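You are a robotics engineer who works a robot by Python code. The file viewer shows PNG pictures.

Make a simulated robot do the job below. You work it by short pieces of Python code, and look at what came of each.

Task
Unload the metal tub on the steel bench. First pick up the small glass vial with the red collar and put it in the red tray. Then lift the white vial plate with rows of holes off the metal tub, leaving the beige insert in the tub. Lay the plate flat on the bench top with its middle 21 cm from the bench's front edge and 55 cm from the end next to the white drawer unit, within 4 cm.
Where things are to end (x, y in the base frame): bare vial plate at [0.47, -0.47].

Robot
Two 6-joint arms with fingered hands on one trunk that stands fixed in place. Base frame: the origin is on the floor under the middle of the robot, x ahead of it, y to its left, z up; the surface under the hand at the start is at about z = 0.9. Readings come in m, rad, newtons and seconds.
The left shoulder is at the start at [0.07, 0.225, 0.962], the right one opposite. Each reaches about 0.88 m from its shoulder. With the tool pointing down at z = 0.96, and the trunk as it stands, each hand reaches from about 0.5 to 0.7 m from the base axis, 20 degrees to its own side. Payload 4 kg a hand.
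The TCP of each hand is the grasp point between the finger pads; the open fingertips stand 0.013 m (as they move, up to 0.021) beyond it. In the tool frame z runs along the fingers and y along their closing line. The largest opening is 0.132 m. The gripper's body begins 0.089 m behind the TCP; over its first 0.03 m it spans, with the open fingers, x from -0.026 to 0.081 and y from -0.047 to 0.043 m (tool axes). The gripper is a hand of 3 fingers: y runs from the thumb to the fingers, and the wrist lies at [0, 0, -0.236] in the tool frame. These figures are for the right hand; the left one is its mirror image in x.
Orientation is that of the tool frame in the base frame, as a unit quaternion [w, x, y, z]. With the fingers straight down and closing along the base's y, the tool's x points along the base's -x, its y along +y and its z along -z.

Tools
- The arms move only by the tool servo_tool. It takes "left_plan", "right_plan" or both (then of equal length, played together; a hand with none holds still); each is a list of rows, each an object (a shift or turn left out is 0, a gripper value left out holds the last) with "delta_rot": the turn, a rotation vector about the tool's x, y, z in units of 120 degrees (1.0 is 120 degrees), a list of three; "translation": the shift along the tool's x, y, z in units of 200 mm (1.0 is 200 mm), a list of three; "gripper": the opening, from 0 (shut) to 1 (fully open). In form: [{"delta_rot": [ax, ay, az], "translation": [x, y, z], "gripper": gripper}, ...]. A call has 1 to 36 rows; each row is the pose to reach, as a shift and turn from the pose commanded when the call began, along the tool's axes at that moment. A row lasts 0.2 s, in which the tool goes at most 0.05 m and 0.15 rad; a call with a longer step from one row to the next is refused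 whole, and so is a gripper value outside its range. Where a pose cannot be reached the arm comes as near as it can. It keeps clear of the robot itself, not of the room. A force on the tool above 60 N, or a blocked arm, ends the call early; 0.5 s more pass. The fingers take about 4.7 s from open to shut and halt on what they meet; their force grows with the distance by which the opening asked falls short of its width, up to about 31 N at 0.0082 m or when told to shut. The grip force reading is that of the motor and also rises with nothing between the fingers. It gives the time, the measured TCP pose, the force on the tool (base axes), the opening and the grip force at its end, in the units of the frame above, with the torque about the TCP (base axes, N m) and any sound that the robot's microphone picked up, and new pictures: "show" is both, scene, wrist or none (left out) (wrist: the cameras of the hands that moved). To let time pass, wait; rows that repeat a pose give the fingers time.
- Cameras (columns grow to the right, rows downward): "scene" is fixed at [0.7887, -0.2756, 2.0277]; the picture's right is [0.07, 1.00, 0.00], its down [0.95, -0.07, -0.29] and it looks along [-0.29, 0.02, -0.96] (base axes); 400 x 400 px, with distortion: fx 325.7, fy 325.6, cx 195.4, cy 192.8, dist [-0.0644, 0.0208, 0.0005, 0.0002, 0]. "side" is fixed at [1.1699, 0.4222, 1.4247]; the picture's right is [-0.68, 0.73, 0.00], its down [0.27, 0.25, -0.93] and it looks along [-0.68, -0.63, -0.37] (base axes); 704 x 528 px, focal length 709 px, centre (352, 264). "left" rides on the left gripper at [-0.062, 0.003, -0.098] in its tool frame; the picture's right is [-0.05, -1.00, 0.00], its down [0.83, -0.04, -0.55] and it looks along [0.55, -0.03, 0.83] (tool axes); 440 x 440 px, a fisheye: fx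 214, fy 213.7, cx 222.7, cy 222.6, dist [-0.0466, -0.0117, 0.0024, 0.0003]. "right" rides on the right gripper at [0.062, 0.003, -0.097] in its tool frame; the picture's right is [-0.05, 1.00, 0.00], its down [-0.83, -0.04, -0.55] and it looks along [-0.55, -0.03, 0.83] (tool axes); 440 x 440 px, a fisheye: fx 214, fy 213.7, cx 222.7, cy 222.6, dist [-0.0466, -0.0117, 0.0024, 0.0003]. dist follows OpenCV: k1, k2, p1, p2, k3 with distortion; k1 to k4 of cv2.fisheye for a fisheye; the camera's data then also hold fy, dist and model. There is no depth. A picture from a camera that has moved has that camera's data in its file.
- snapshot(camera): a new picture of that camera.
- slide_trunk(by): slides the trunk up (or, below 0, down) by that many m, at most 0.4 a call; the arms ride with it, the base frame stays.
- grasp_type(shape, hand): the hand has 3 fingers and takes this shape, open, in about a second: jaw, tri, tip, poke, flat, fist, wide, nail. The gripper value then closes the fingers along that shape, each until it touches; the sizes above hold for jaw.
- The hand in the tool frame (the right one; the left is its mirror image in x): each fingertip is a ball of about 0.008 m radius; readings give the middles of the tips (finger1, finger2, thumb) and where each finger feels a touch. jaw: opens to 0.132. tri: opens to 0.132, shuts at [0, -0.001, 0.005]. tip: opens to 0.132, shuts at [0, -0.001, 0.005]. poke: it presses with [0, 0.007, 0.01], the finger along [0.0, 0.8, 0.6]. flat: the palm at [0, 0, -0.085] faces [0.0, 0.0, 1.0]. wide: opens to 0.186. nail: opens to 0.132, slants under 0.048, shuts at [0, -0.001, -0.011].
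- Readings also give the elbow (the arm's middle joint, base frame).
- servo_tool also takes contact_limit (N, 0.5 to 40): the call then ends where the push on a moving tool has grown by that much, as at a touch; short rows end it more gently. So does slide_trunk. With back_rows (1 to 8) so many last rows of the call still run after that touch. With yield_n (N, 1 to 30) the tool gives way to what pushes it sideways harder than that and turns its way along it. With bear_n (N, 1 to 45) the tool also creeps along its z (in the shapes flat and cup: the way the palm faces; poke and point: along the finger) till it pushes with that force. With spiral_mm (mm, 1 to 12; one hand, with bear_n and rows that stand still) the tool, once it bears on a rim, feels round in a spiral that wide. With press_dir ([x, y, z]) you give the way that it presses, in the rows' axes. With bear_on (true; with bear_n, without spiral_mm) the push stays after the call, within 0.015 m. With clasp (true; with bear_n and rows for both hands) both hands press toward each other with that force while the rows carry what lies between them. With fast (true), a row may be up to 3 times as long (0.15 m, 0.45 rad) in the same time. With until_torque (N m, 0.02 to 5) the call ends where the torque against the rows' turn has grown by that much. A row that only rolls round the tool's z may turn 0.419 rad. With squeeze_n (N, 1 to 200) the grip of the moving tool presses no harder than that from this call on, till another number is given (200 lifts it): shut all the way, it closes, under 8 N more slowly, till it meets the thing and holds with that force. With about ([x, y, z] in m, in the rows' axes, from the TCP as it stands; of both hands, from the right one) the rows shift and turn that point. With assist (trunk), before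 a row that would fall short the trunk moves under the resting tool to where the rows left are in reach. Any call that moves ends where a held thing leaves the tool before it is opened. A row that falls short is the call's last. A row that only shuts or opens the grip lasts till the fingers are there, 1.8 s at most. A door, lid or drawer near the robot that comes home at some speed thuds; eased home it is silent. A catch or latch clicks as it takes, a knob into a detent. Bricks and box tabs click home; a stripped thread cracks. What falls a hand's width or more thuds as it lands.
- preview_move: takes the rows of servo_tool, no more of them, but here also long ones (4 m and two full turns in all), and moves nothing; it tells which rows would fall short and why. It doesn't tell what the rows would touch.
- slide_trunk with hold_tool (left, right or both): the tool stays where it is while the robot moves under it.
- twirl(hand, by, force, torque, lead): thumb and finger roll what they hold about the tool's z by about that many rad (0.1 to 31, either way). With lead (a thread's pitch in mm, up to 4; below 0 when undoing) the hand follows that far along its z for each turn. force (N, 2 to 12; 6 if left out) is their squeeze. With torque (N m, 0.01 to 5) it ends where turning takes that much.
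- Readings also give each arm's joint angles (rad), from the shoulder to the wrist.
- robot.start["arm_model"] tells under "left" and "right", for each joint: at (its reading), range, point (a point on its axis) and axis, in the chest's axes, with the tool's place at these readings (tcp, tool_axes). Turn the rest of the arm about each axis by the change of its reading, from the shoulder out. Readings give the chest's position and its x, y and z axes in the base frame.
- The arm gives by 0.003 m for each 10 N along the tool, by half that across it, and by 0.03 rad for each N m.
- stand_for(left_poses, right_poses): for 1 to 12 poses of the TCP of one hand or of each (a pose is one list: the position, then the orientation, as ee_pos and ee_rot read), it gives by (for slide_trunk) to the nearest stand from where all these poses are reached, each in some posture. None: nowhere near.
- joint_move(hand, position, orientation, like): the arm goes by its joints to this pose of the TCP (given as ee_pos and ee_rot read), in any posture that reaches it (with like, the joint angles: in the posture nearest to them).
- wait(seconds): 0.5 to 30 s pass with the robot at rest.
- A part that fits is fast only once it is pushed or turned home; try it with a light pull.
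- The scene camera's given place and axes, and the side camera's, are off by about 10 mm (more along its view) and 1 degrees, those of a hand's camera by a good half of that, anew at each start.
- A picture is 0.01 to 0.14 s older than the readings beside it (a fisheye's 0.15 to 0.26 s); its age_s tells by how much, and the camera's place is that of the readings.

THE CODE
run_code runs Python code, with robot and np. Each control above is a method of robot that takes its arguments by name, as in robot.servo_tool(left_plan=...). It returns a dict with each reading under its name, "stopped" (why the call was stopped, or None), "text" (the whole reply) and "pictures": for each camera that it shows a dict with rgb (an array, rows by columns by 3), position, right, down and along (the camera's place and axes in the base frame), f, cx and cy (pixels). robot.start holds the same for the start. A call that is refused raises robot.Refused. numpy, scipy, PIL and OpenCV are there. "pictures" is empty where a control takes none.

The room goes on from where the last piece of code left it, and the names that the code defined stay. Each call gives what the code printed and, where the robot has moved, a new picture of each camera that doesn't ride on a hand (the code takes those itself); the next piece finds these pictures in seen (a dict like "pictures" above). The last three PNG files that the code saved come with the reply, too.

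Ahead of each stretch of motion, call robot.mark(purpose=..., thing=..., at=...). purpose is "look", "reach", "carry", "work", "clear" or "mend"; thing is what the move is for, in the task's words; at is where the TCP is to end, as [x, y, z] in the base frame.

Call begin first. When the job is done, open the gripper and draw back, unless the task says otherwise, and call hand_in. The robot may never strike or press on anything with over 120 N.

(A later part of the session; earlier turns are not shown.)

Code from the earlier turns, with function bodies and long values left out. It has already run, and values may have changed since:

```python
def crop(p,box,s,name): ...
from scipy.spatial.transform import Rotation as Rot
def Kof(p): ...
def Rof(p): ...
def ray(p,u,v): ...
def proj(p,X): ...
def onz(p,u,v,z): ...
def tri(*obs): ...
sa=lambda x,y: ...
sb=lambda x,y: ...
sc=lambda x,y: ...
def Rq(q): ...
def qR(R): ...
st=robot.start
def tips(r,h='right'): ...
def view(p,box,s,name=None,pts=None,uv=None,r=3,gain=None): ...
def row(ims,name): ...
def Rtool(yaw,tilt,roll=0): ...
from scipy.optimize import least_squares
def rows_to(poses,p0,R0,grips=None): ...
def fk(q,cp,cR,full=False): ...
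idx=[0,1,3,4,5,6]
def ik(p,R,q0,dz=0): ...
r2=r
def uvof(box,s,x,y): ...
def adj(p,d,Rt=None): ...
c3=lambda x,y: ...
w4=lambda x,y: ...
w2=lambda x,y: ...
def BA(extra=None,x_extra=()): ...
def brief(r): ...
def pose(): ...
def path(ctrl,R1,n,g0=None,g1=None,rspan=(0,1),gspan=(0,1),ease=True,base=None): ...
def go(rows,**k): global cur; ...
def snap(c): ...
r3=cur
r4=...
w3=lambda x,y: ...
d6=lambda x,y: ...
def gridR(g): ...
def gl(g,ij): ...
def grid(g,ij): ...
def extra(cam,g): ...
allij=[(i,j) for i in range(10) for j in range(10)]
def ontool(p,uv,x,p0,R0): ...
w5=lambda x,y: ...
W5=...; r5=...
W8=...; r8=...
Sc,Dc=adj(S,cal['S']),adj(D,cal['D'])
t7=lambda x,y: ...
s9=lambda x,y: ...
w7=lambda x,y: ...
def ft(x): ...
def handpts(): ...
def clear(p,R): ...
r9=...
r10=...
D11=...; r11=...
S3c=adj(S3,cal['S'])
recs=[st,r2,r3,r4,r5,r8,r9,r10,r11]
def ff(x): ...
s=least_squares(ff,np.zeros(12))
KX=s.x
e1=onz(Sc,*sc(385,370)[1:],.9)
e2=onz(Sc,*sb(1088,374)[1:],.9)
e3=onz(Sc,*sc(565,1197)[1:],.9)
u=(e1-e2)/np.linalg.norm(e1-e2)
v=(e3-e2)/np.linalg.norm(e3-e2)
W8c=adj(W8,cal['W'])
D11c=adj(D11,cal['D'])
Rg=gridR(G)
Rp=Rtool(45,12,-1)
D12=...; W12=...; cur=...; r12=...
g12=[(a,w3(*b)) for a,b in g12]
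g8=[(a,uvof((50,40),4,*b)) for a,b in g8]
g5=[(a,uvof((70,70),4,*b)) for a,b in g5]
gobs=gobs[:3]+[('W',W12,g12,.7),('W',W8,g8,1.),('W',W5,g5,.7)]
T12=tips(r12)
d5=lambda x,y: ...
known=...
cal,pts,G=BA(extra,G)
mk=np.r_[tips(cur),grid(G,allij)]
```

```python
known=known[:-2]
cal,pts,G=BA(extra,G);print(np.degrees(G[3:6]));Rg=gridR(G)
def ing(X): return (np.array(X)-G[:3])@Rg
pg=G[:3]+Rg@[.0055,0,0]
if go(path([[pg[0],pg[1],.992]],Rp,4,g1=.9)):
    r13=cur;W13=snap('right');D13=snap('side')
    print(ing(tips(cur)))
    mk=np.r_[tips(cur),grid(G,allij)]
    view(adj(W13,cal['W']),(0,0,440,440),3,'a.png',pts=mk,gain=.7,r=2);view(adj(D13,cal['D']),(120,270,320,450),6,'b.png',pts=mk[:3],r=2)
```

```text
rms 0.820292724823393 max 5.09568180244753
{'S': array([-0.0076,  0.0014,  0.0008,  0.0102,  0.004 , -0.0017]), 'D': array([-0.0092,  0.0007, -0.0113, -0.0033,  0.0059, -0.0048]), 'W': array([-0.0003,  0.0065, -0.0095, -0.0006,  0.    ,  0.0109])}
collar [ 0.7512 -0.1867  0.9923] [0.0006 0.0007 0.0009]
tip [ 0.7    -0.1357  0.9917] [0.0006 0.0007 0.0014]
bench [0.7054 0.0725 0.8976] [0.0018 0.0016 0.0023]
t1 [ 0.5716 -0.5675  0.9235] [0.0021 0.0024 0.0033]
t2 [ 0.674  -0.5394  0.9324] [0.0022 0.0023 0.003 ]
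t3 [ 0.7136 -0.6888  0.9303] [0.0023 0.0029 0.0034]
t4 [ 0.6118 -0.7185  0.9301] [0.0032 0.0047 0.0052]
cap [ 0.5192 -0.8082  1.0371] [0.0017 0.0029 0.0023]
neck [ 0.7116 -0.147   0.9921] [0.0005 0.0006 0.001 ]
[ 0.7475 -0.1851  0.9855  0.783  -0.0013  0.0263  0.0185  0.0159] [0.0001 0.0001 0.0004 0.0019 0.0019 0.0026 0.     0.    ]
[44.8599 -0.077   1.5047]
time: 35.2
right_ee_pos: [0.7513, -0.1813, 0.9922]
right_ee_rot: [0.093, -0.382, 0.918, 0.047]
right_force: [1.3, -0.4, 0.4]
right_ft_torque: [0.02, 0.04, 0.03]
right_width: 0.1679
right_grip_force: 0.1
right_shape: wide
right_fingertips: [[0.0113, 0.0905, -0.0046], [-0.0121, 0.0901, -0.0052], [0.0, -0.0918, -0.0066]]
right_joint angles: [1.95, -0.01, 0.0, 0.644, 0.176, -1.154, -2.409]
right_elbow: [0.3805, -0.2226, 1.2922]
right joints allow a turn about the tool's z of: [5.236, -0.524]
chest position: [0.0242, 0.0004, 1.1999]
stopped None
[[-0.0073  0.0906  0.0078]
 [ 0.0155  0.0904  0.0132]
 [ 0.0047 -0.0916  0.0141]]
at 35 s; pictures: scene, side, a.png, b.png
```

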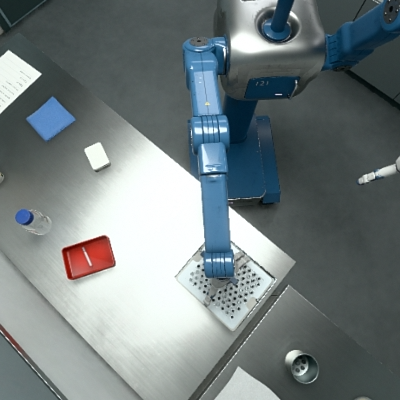

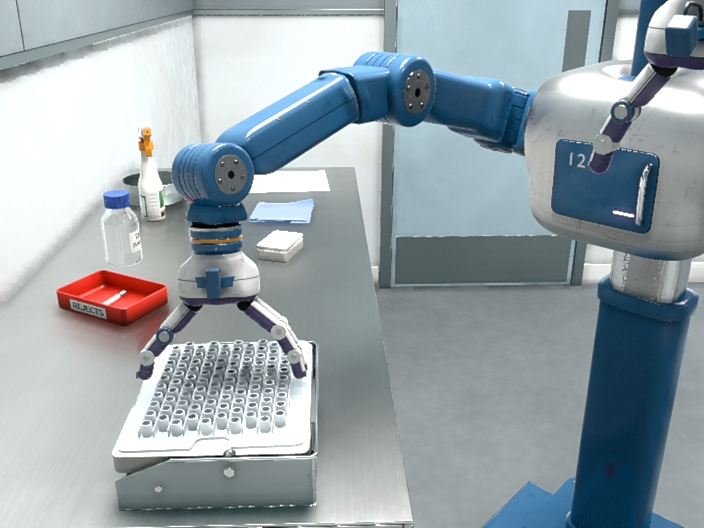

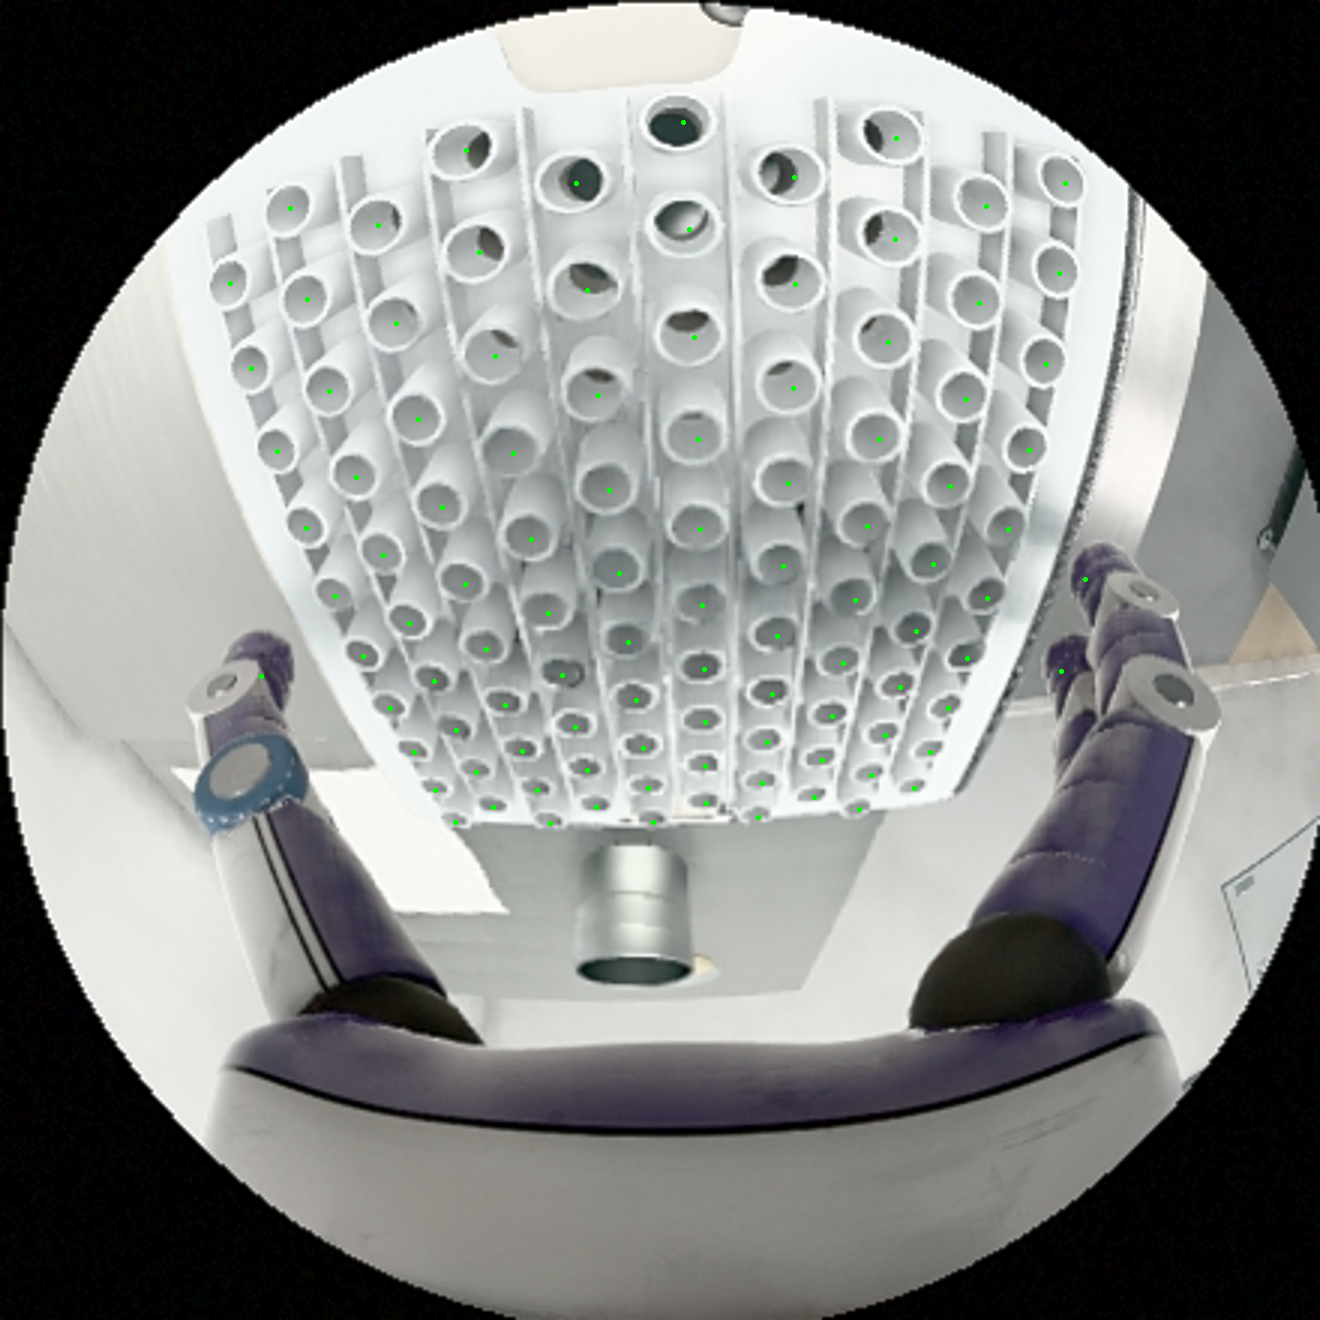

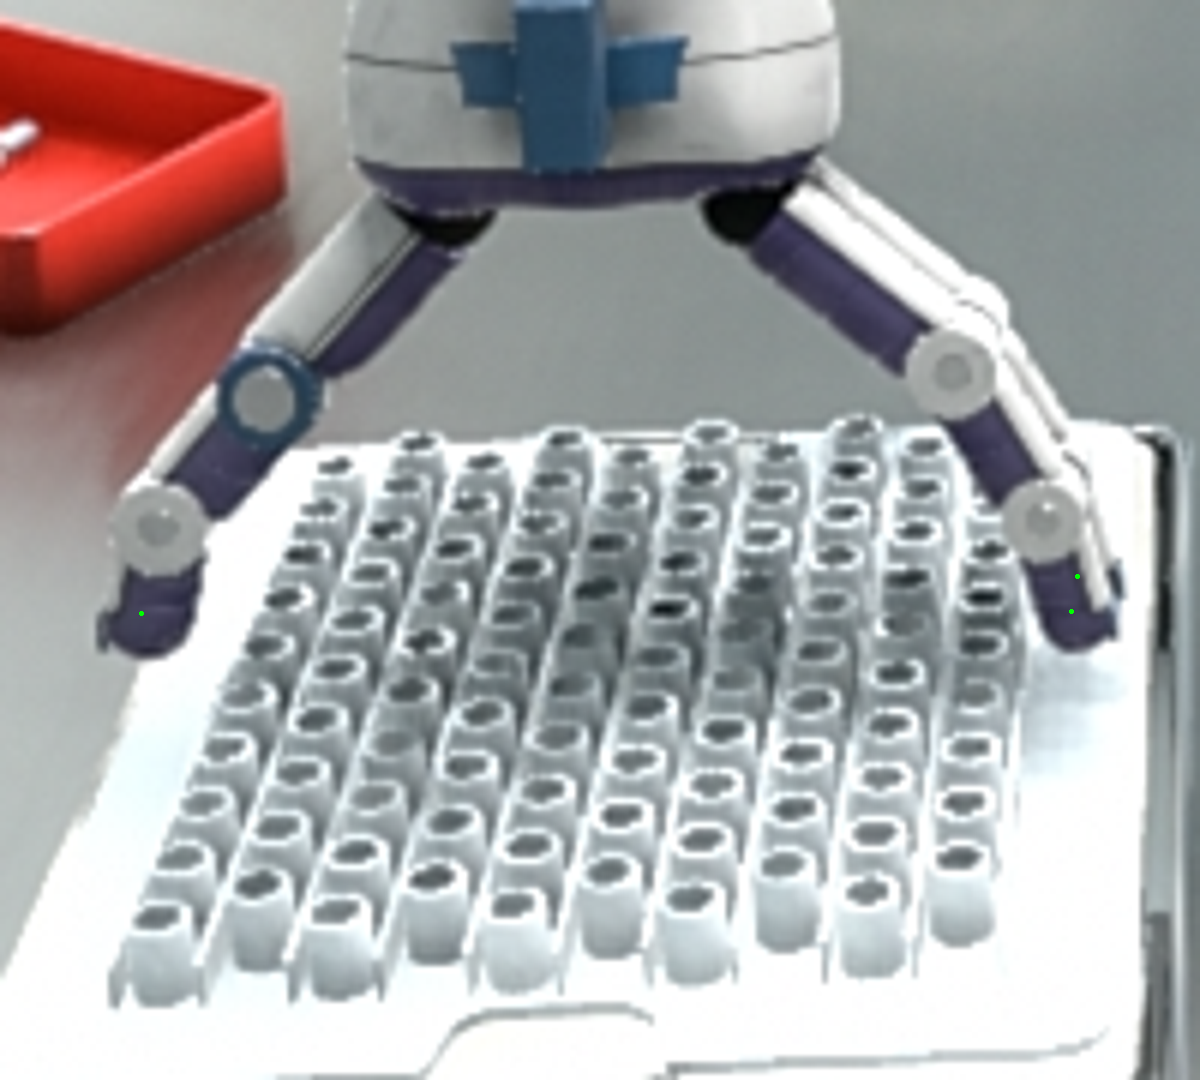

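```python
Rp=Rtool(45,12.5,-1.6);pg=G[:3]+Rg@[.005,0,0]
if go(path([[pg[0],pg[1],.9815]],Rp,3),contact_limit=3):
  print(ing(tips(cur)))
  if cur['stopped'] is None:
    cur=robot.servo_tool(right_plan=[{'gripper':0.6}],squeeze_n=12);brief(cur)
  r14=cur;W14=snap('right');D14=snap('side')
  print(ing(tips(cur)))
  mk=np.r_[tips(cur),grid(G,allij)]
  view(adj(W14,cal['W']),(0,0,440,440),3,'a.png',pts=mk,gain=.9,r=2);view(adj(D14,cal['D']),(120,270,320,470),6,'b.png',pts=mk,r=2)
```

```text
time: 36.2
right_ee_pos: [0.7511, -0.1813, 0.9815]
right_ee_rot: [0.097, -0.381, 0.918, 0.055]
right_force: [-0.4, 0.0, -0.1]
right_ft_torque: [0.03, 0.0, 0.03]
right_width: 0.1663
right_grip_force: 0.0
right_shape: wide
right_fingertips: [[0.0116, 0.092, -0.0068], [-0.0126, 0.0917, -0.006], [0.0001, -0.0931, -0.0074]]
right_joint angles: [1.934, -0.005, 0.0, 0.651, 0.195, -1.133, -2.424]
right_elbow: [0.3828, -0.2236, 1.2905]
right joints allow a turn about the tool's z of: [5.411, -0.524]
chest position: [0.0242, 0.0004, 1.1999]
stopped None
[[-0.0082  0.0919  0.0001]
 [ 0.0156  0.0918  0.0046]
 [ 0.0041 -0.0931  0.0031]]
time: 37.3
right_ee_pos: [0.7519, -0.1814, 0.9831]
right_ee_rot: [0.098, -0.382, 0.917, 0.055]
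right_force: [-1.3, -1.3, 0.3]
right_mean force: [-0.08, -0.45, 1.52]
right_ft_torque: [-0.05, -0.04, 0.06]
right_width: 0.1614
right_grip_force: 12.4
right_shape: wide
right_fingertips: [[0.0116, 0.0898, -0.0049], [-0.0122, 0.088, -0.0044], [0.0, -0.0881, -0.0038]]
right_touch: [[0.0115, 0.0839, -0.006], [-0.01, 0.0832, -0.0007], [-0.0001, -0.0823, -0.0044]]
right_joint angles: [1.93, -0.003, 0.0, 0.641, 0.194, -1.138, -2.424]
right_elbow: [0.3818, -0.222, 1.2871]
right joints allow a turn about the tool's z of: [5.411, -0.524]
chest position: [0.0237, 0.0003, 1.1999]
[[-0.0075  0.0891 -0.0002]
 [ 0.0158  0.0875  0.0045]
 [ 0.0057 -0.0887  0.0013]]
at 37 s; pictures: scene, side, a.png, b.png
```

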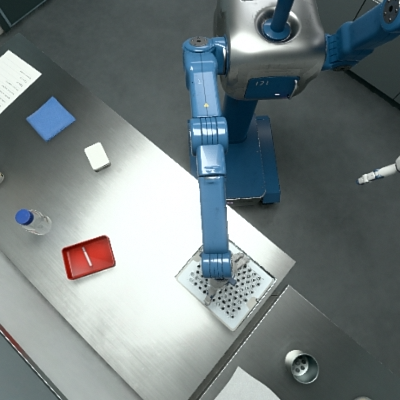

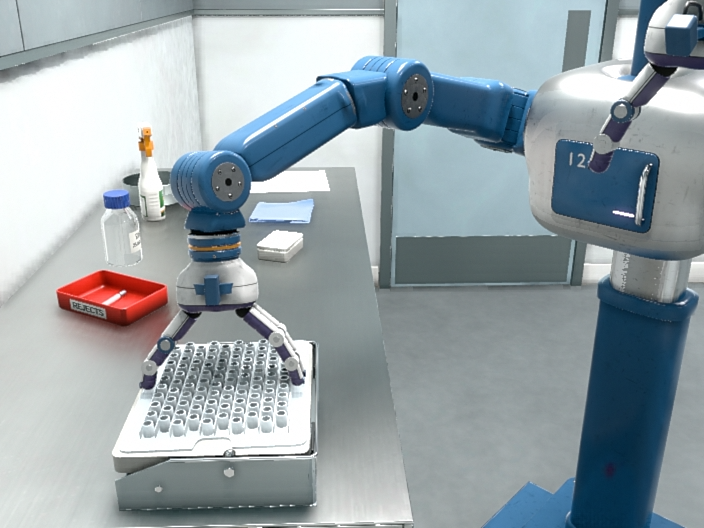

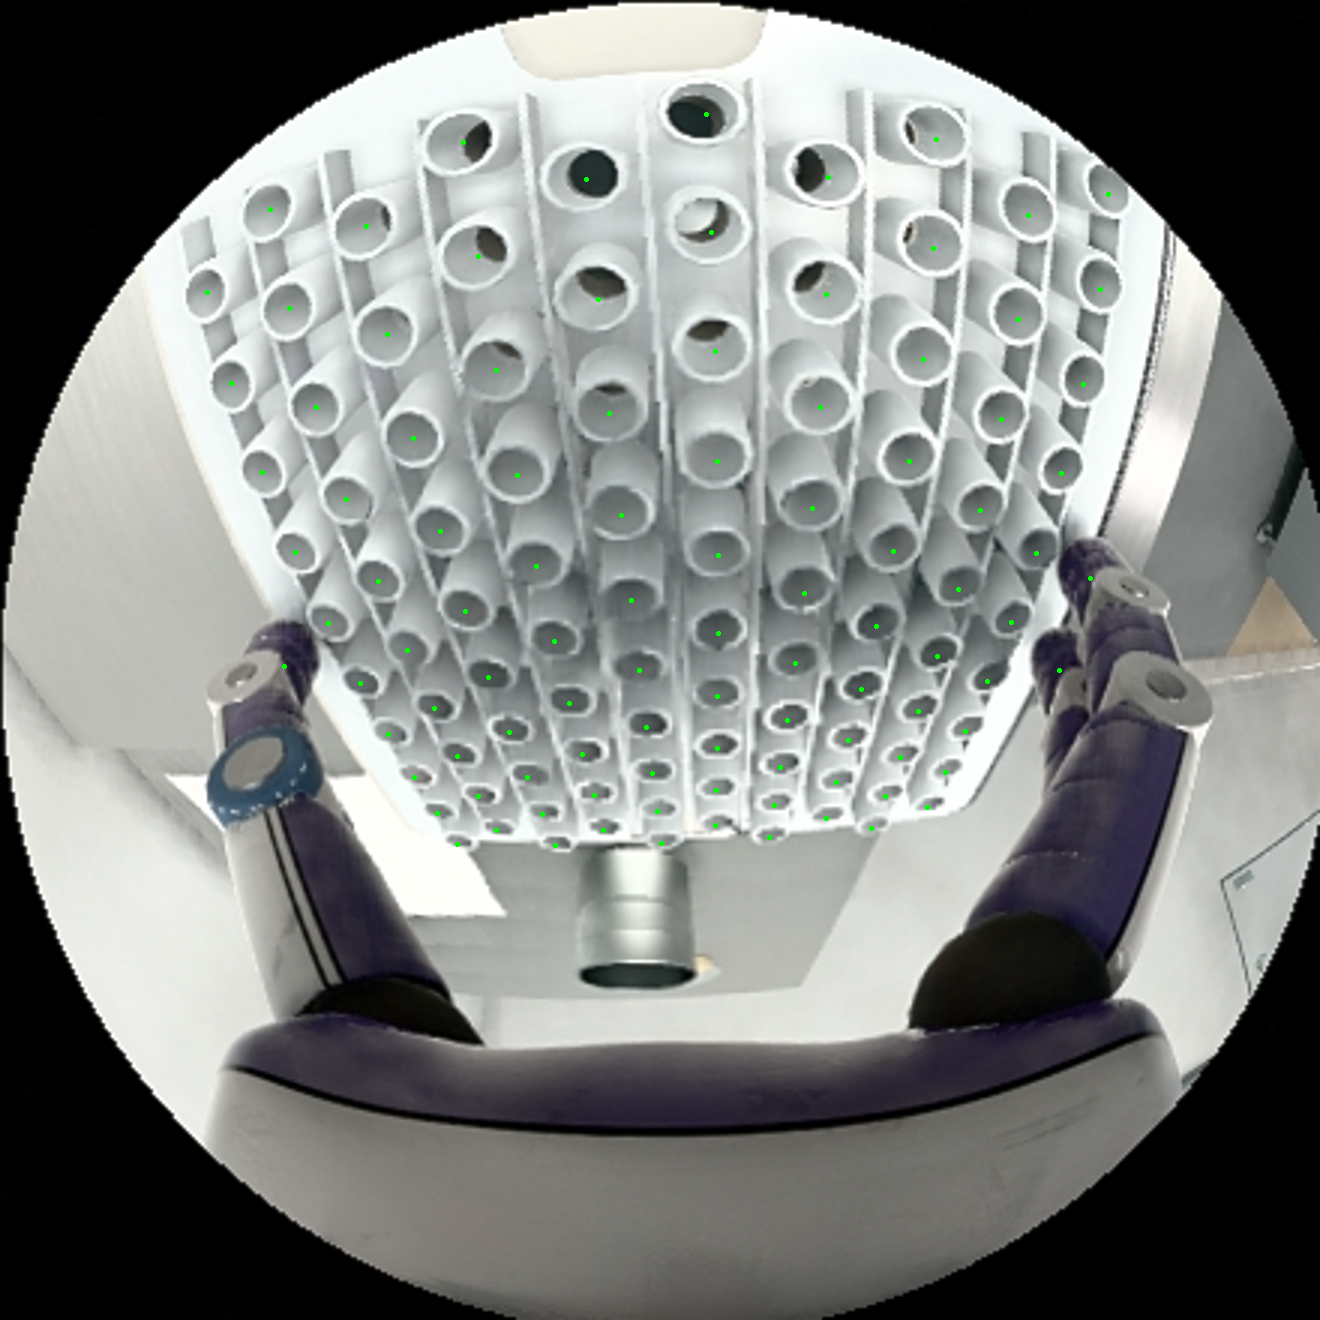

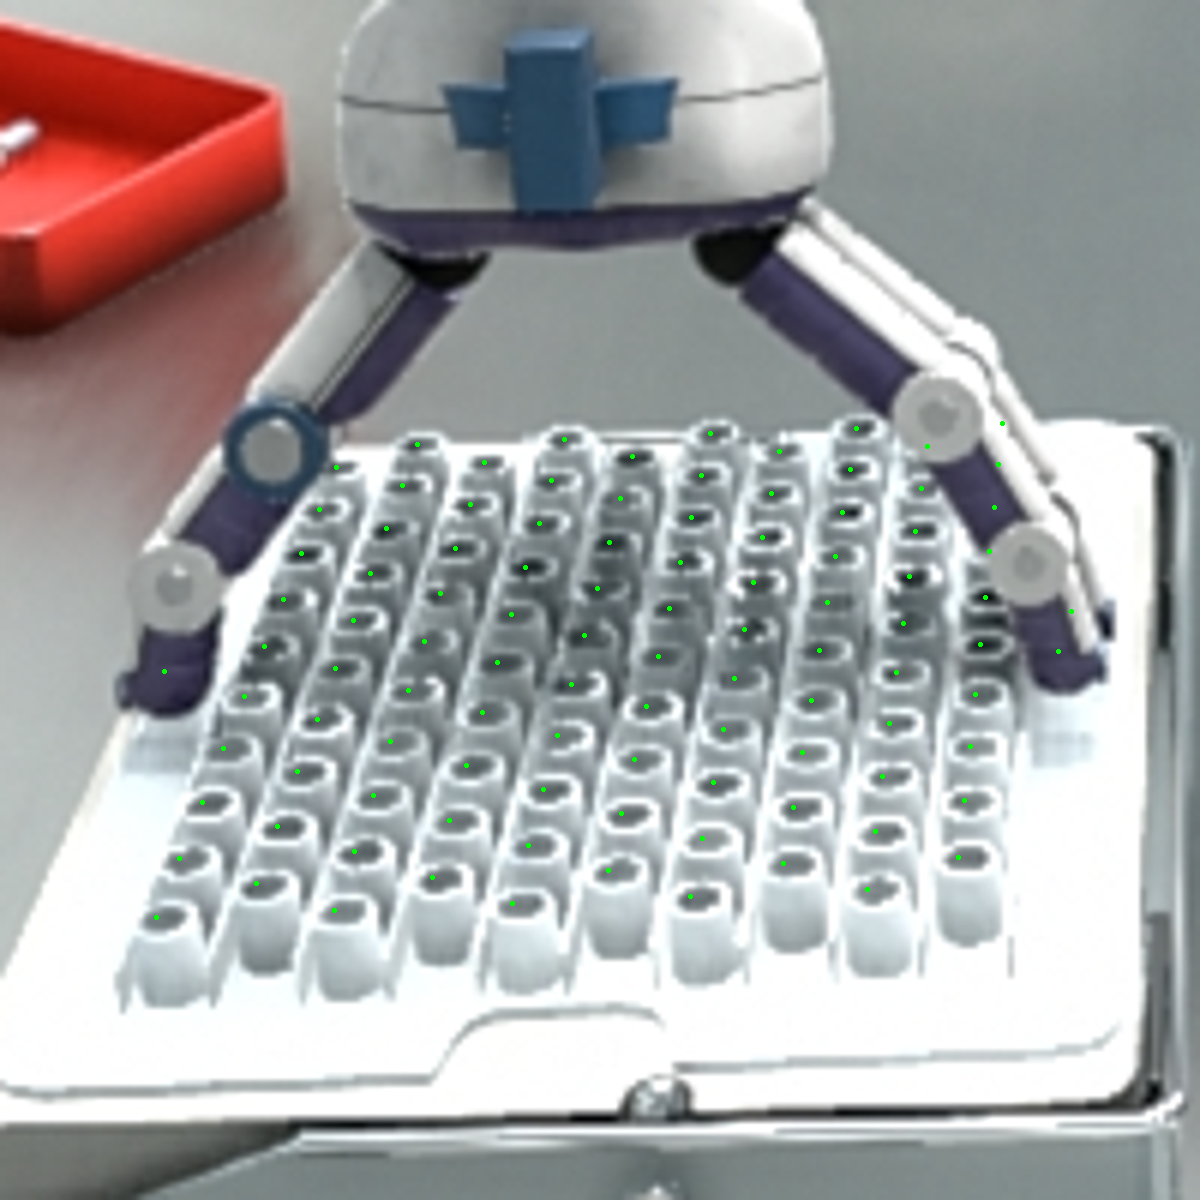

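```python
p0,R0=pose()
robot.mark(purpose='reach',thing='white vial plate with rows of holes',at=[0.751,-0.181,0.977])
ps=[(p0,R0),(p0,R0),(p0+[0,0,-.0025],R0),(p0+[0,0,-.005],R0)]
if go(rows_to(ps,p0,R0,[.9]*4)):
  print(ing(tips(cur)))
  cur=robot.servo_tool(right_plan=[{'gripper':0.6}],squeeze_n=14);brief(cur)
  r15=cur;W15=snap('right');D15=snap('side')
  print(ing(tips(cur)))
  mk=np.r_[tips(cur),grid(G,allij)]
  view(adj(W15,cal['W']),(0,0,440,440),3,'a.png',pts=mk,gain=.9,r=2);view(adj(D15,cal['D']),(120,270,320,470),6,'b.png',pts=mk,r=2)
```

```text
time: 39.0
right_ee_pos: [0.7498, -0.1818, 0.9773]
right_ee_rot: [0.094, -0.381, 0.918, 0.056]
right_force: [-0.4, 0.1, 1.0]
right_ft_torque: [-0.01, 0.04, -0.01]
right_width: 0.1666
right_grip_force: 0.1
right_shape: wide
right_fingertips: [[0.0112, 0.0916, -0.0065], [-0.0117, 0.0908, -0.0054], [0.0002, -0.0914, -0.0068]]
right_touch: [[0.012, 0.0823, -0.0104], -, [-0.0004, -0.082, -0.0106]]
right_joint angles: [1.916, -0.003, 0.0, 0.63, 0.195, -1.14, -2.424]
right_elbow: [0.3843, -0.2249, 1.2798]
right joints allow a turn about the tool's z of: [5.411, -0.524]
chest position: [0.0237, 0.0004, 1.2]
stopped None
[[-0.009   0.0919 -0.0039]
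 [ 0.0136  0.0913 -0.    ]
 [ 0.003  -0.091  -0.0021]]
time: 40.1
right_ee_pos: [0.7495, -0.1812, 0.9758]
right_ee_rot: [0.093, -0.381, 0.918, 0.056]
right_force: [-0.4, 0.3, 2.0]
right_mean force: [0.92, -0.1, 2.69]
right_ft_torque: [-0.06, 0.0, 0.0]
right_width: 0.1664
right_grip_force: 14.3
right_shape: wide
right_fingertips: [[0.0121, 0.0891, -0.0053], [-0.0115, 0.088, -0.0045], [0.0, -0.0912, -0.0056]]
right_touch: [[0.0115, 0.0818, -0.0113], [-0.0112, 0.0823, -0.0061], [-0.0001, -0.0828, -0.0102]]
right_joint angles: [1.922, -0.003, 0.0, 0.641, 0.195, -1.138, -2.426]
right_elbow: [0.3825, -0.224, 1.2834]
right joints allow a turn about the tool's z of: [5.411, -0.524]
chest position: [0.023, 0.0004, 1.1995]
[[-0.0094  0.09   -0.0067]
 [ 0.0138  0.0891 -0.0024]
 [ 0.0036 -0.0902 -0.0048]]
at 40 s; pictures: scene, side, a.png, b.png
```

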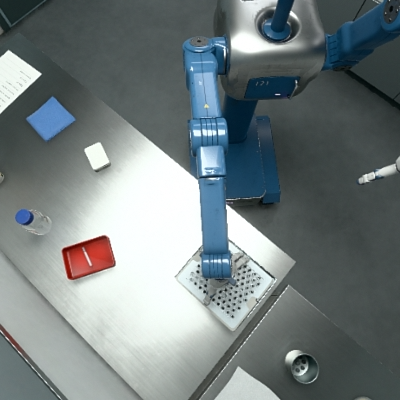

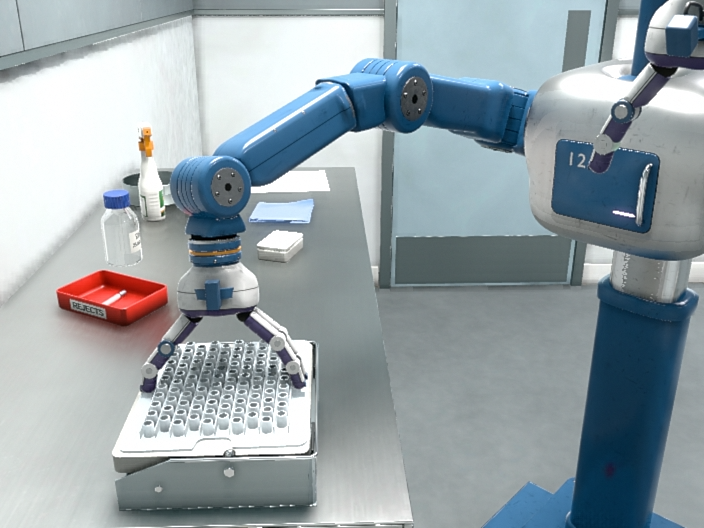

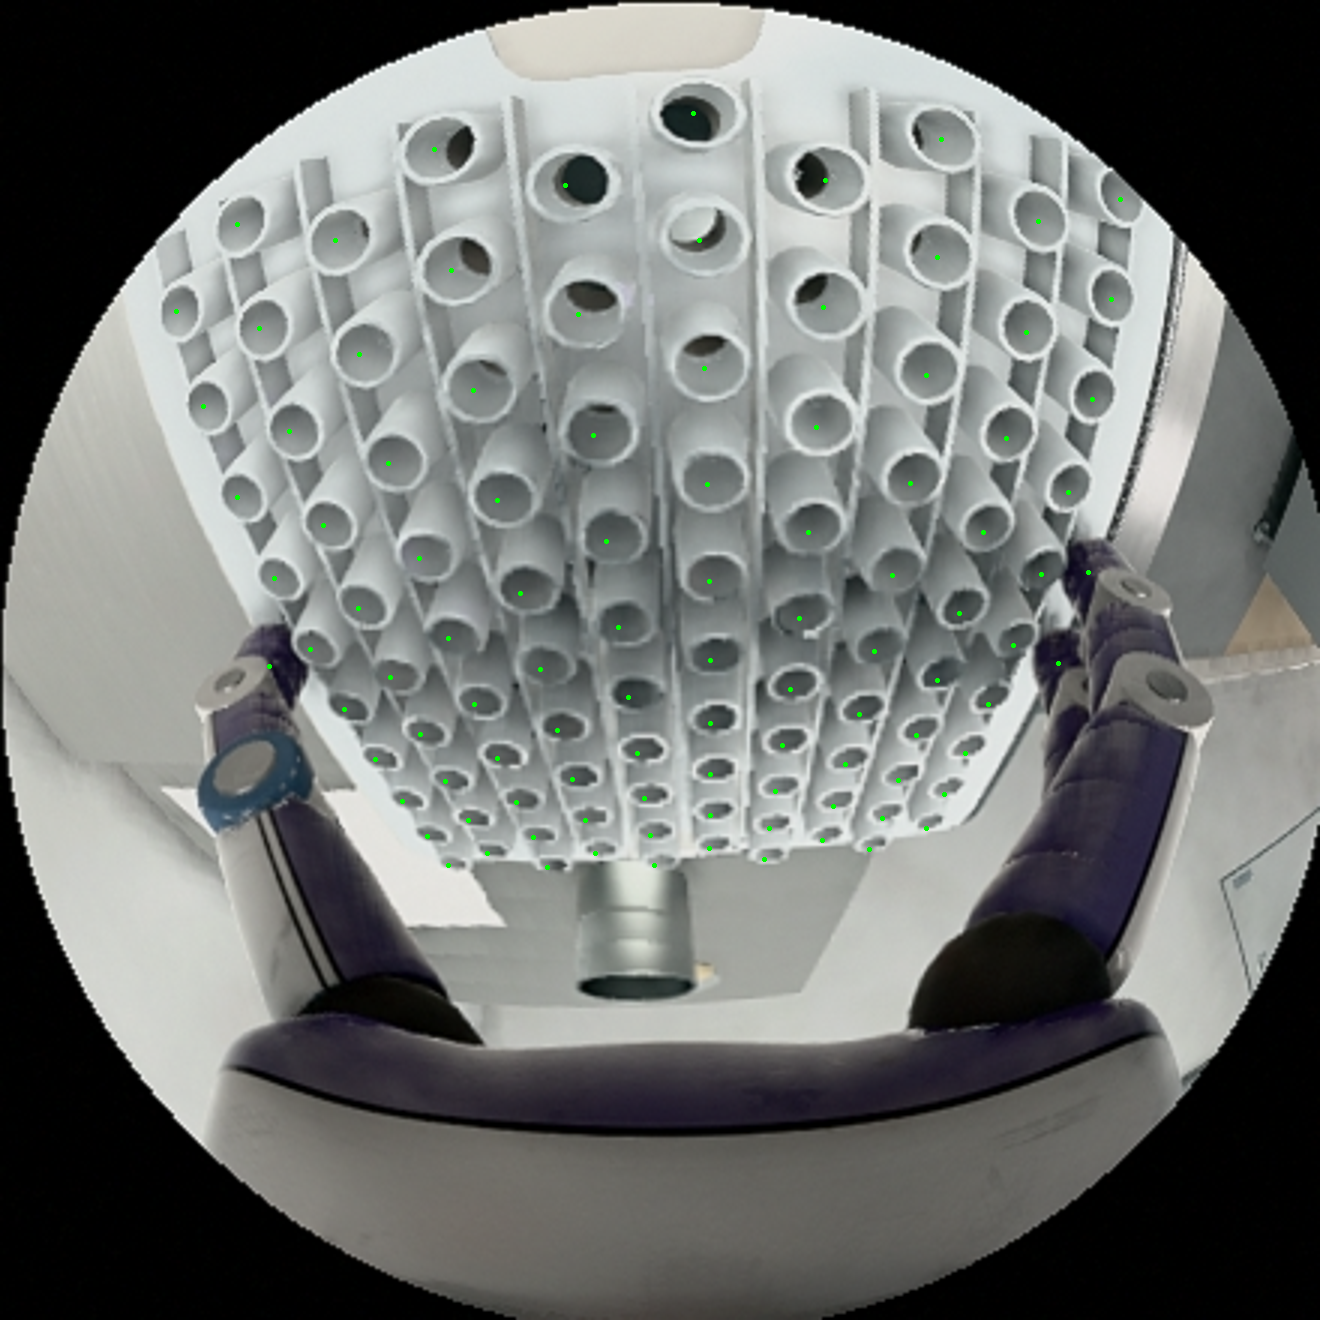

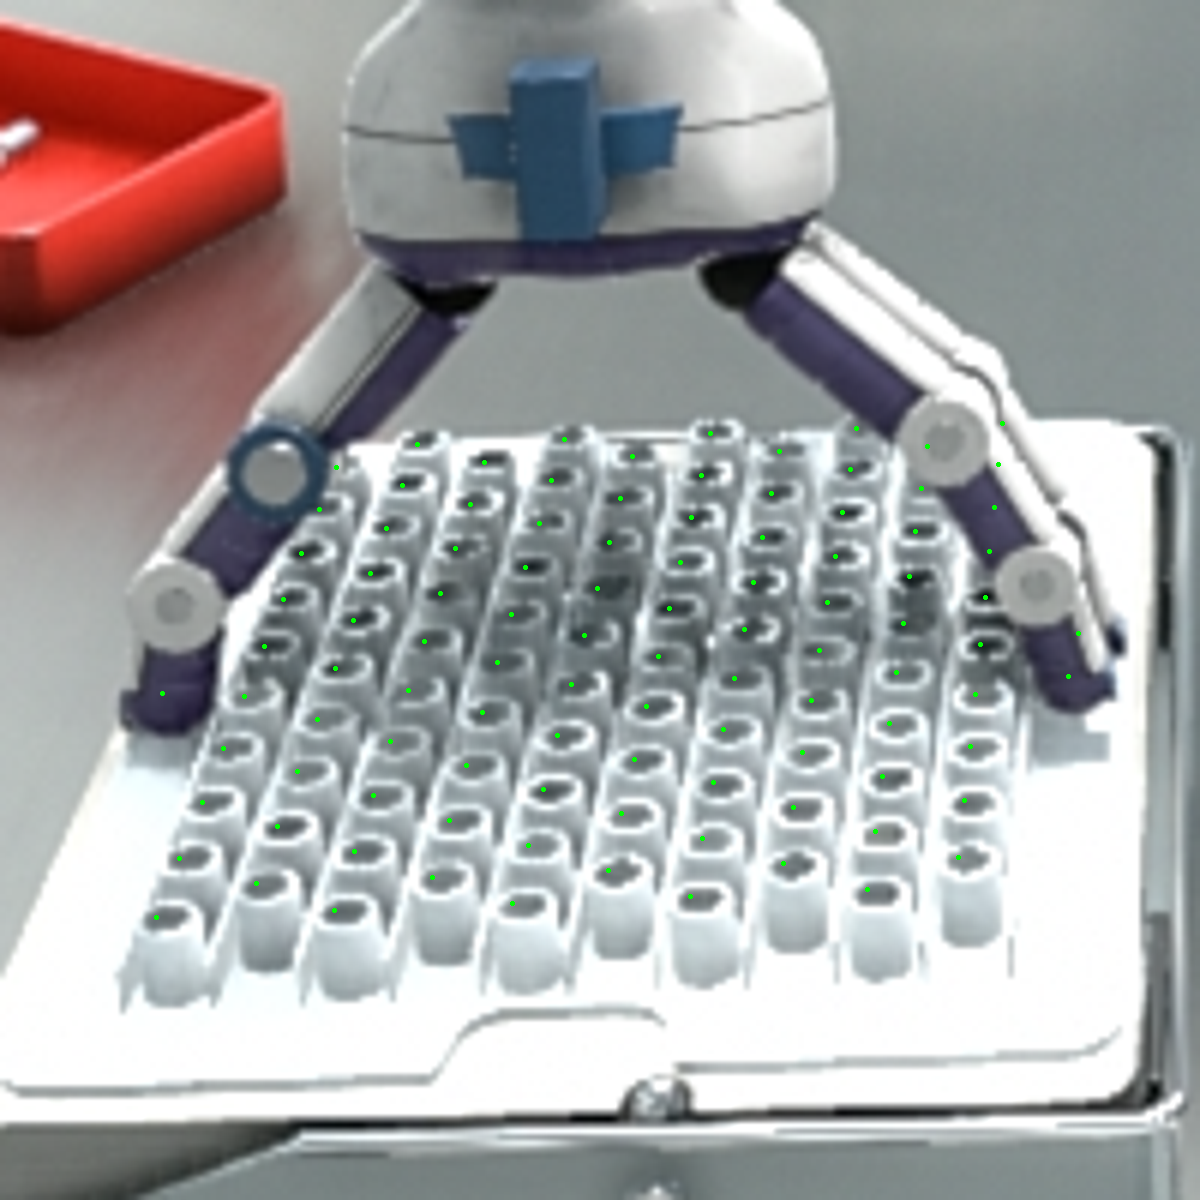

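```python
robot.mark(purpose='carry',thing='white vial plate with rows of holes',at=[0.473,-0.466,0.91])
p0,R0=pose()
ps=[(p0+[0,0,h],R0) for h in(.003,.009,.018,.029,.039,.045)]
if go(rows_to(ps,p0,R0)):
  r16=cur;W16=snap('right');D16=snap('side')
  row([view(W15,(0,0,440,440),2),view(W16,(0,0,440,440),2)],'a.png');view(D16,(100,240,340,528),4,'b.png',gain=1.5)
```

```text
time: 41.6
right_ee_pos: [0.7491, -0.1808, 1.0211]
right_ee_rot: [0.095, -0.381, 0.918, 0.056]
right_force: [-0.9, 0.1, -1.2]
right_ft_torque: [0.02, 0.01, -0.02]
right_width: 0.1661
right_grip_force: 14.3
right_shape: wide
right_fingertips: [[0.0121, 0.0891, -0.0053], [-0.0115, 0.088, -0.0045], [0.0, -0.0912, -0.0056]]
right_touch: [[0.0119, 0.0819, -0.01], [-0.0104, 0.0824, -0.0051], [0.0003, -0.0831, -0.011]]
right_joint angles: [1.99, -0.003, 0.0, 0.634, 0.19, -1.206, -2.412]
right_elbow: [0.375, -0.2231, 1.302]
right joints allow a turn about the tool's z of: [0.0, 0.0]
chest position: [0.0225, 0.0004, 1.1993]
stopped None
at 42 s; pictures: scene, side, a.png, b.png
```

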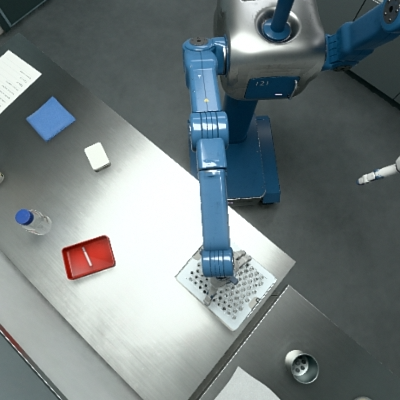

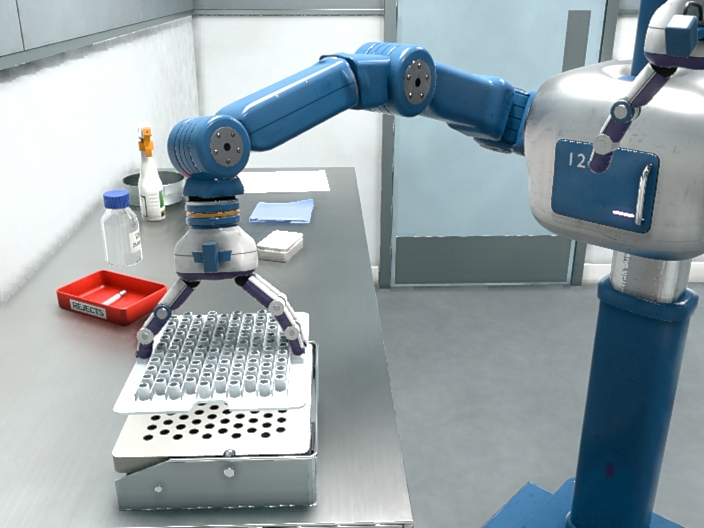

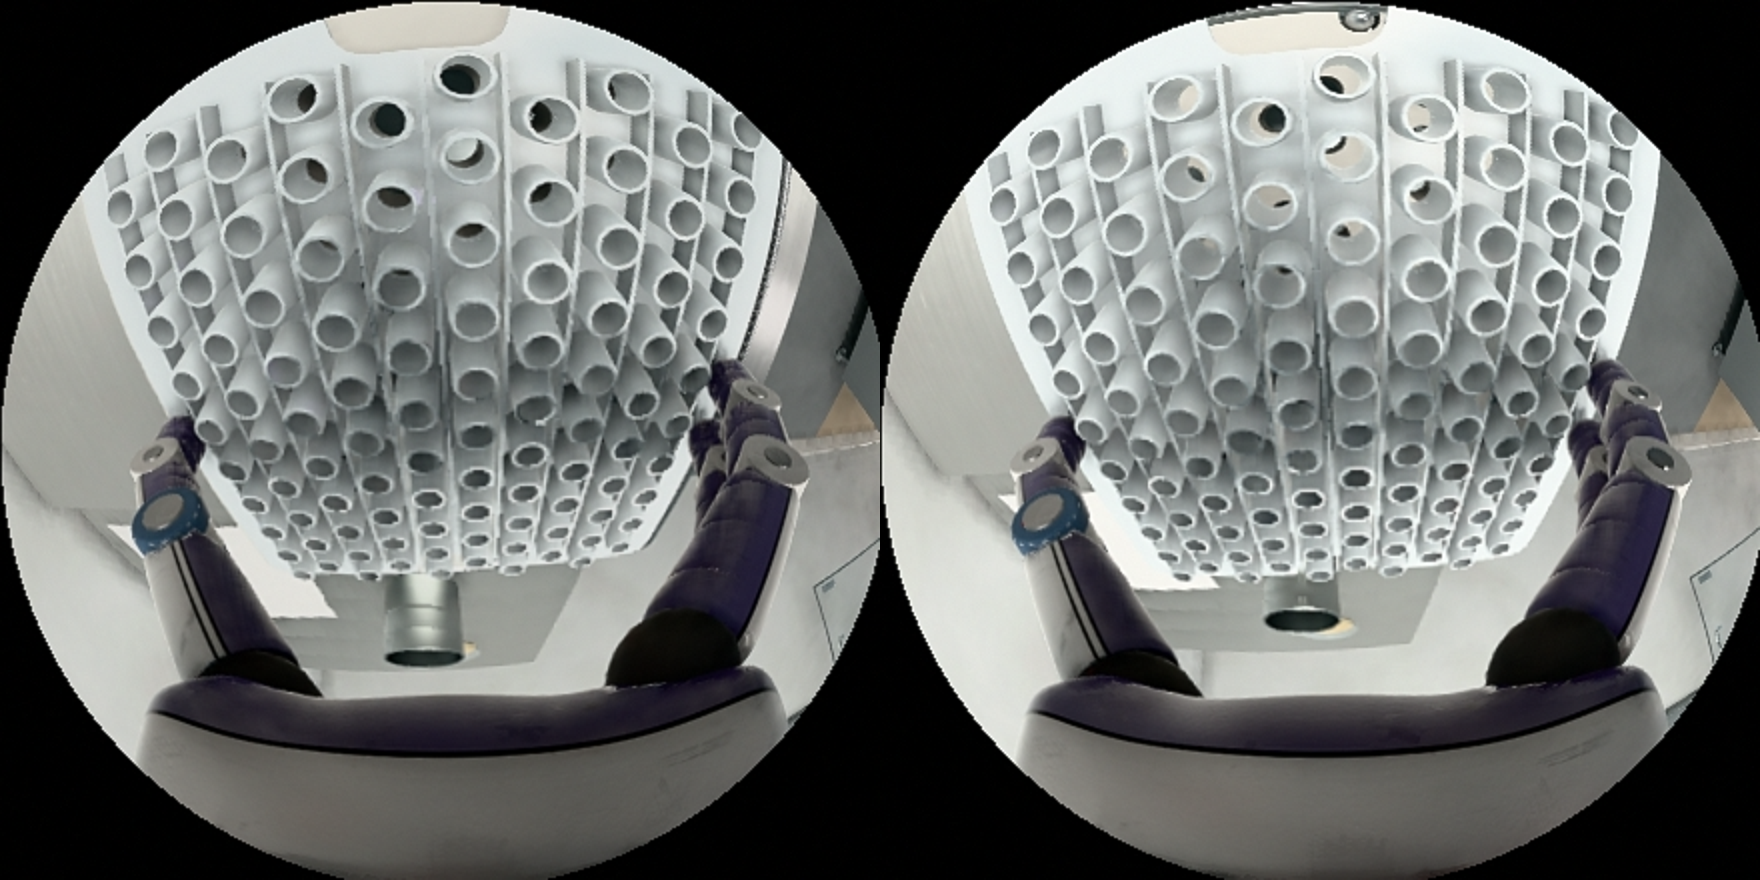

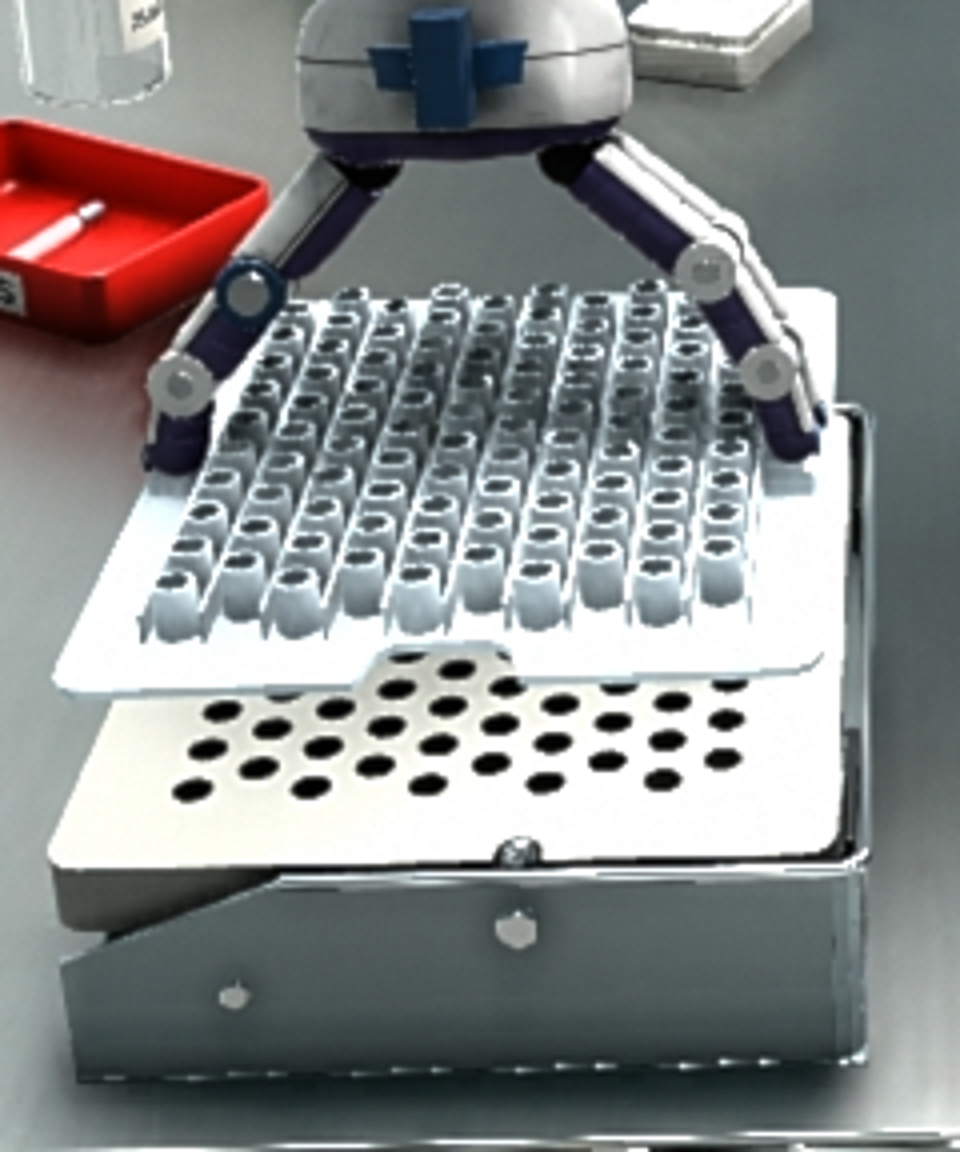

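```python
p0,R0=pose()
Rl=Rot.from_rotvec(-np.radians(1.3)*np.array([.7071,.7071,0])).as_matrix()@R0
rows=path([[.60,-.335,1.035],[.50,-.44,1.035],[.475,-.465,.921]],Rl,17)
q=cur['right_joint angles']
for rw in rows:
    p=p0+R0@np.array(rw['translation'])*.2;R=R0@Rot.from_rotvec(np.array(rw['delta_rot'])*np.radians(120)).as_matrix()
    q,e=ik(p,R,q);qq=q.copy();qq[idx]-=KX[:6];print(p,round(np.linalg.norm((p-p0)[:2]),3),qq,round(e,4))
print(robot.preview_move(right_plan=rows+rows_to([([.474,-.466,.903],Rl)],p0,R0))['text'])
```

```text
[ 0.7424 -0.1878  1.0217] 0.01 [ 2.0319  0.0058  0.      0.714   0.1884 -1.1716 -2.4276] 0.0
[ 0.7315 -0.1991  1.0227] 0.025 [ 2.0925  0.026   0.      0.8296  0.1839 -1.1194 -2.4537] 0.0
[ 0.7169 -0.2141  1.0239] 0.046 [ 2.1594  0.0555  0.      0.9552  0.1723 -1.0638 -2.4834] 0.0
[ 0.6994 -0.2323  1.0252] 0.072 [ 2.2283  0.0953  0.      1.0811  0.15   -1.0089 -2.5129] 0.0
[ 0.6793 -0.2531  1.0264] 0.101 [ 2.297   0.1468  0.      1.2022  0.1125 -0.9572 -2.5375] 0.0
[ 0.6572 -0.276   1.0272] 0.132 [ 2.3648  0.2115  0.      1.3155  0.0551 -0.9102 -2.5523] 0.0
[ 0.6338 -0.3003  1.0273] 0.166 [ 2.4313  0.2906  0.      1.4186 -0.0267 -0.8701 -2.5522] 0.0
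[ 0.6096 -0.3255  1.0261] 0.201 [ 2.4969  0.3852  0.      1.5103 -0.1367 -0.84   -2.5329] 0.0
[ 0.5852 -0.3509  1.0232] 0.236 [ 2.5619  0.4956  0.      1.5895 -0.2757 -0.824  -2.4928] 0.0
[ 0.5612 -0.3758  1.0178] 0.271 [ 2.6265  0.6212  0.      1.6554 -0.44   -0.8267 -2.4346] 0.0
[ 0.5386 -0.3993  1.0091] 0.303 [ 2.6902  0.7601  0.      1.708  -0.6201 -0.8509 -2.3665] 0.0
[ 0.5184 -0.4203  0.9966] 0.333 [ 2.7511  0.9076  0.      1.747  -0.8024 -0.8956 -2.3004] 0.0
[ 0.5018 -0.4375  0.9804] 0.356 [ 2.8051  1.0543  0.      1.7729 -0.9714 -0.953  -2.2469] 0.0
[ 0.4897 -0.4501  0.9621] 0.374 [ 2.8463  1.1857  0.      1.7869 -1.1126 -1.0094 -2.2119] 0.0
[ 0.4818 -0.4581  0.9445] 0.385 [ 2.8702  1.2868  0.      1.7919 -1.2163 -1.0505 -2.1943] 0.0
[ 0.4772 -0.4627  0.9302] 0.392 [ 2.876   1.3495  0.      1.7917 -1.2795 -1.0689 -2.1889] 0.0
[ 0.475 -0.465  0.921] 0.395 [ 2.8706  1.3774  0.      1.7899 -1.3082 -1.0697 -2.1892] 0.0
every row is in reach
right fingertips at the last pose, as now bent (base frame): [[0.404, -0.412, 0.898], [0.421, -0.396, 0.903], [0.539, -0.53, 0.903]]
at 42 s; pictures: scene, side
```

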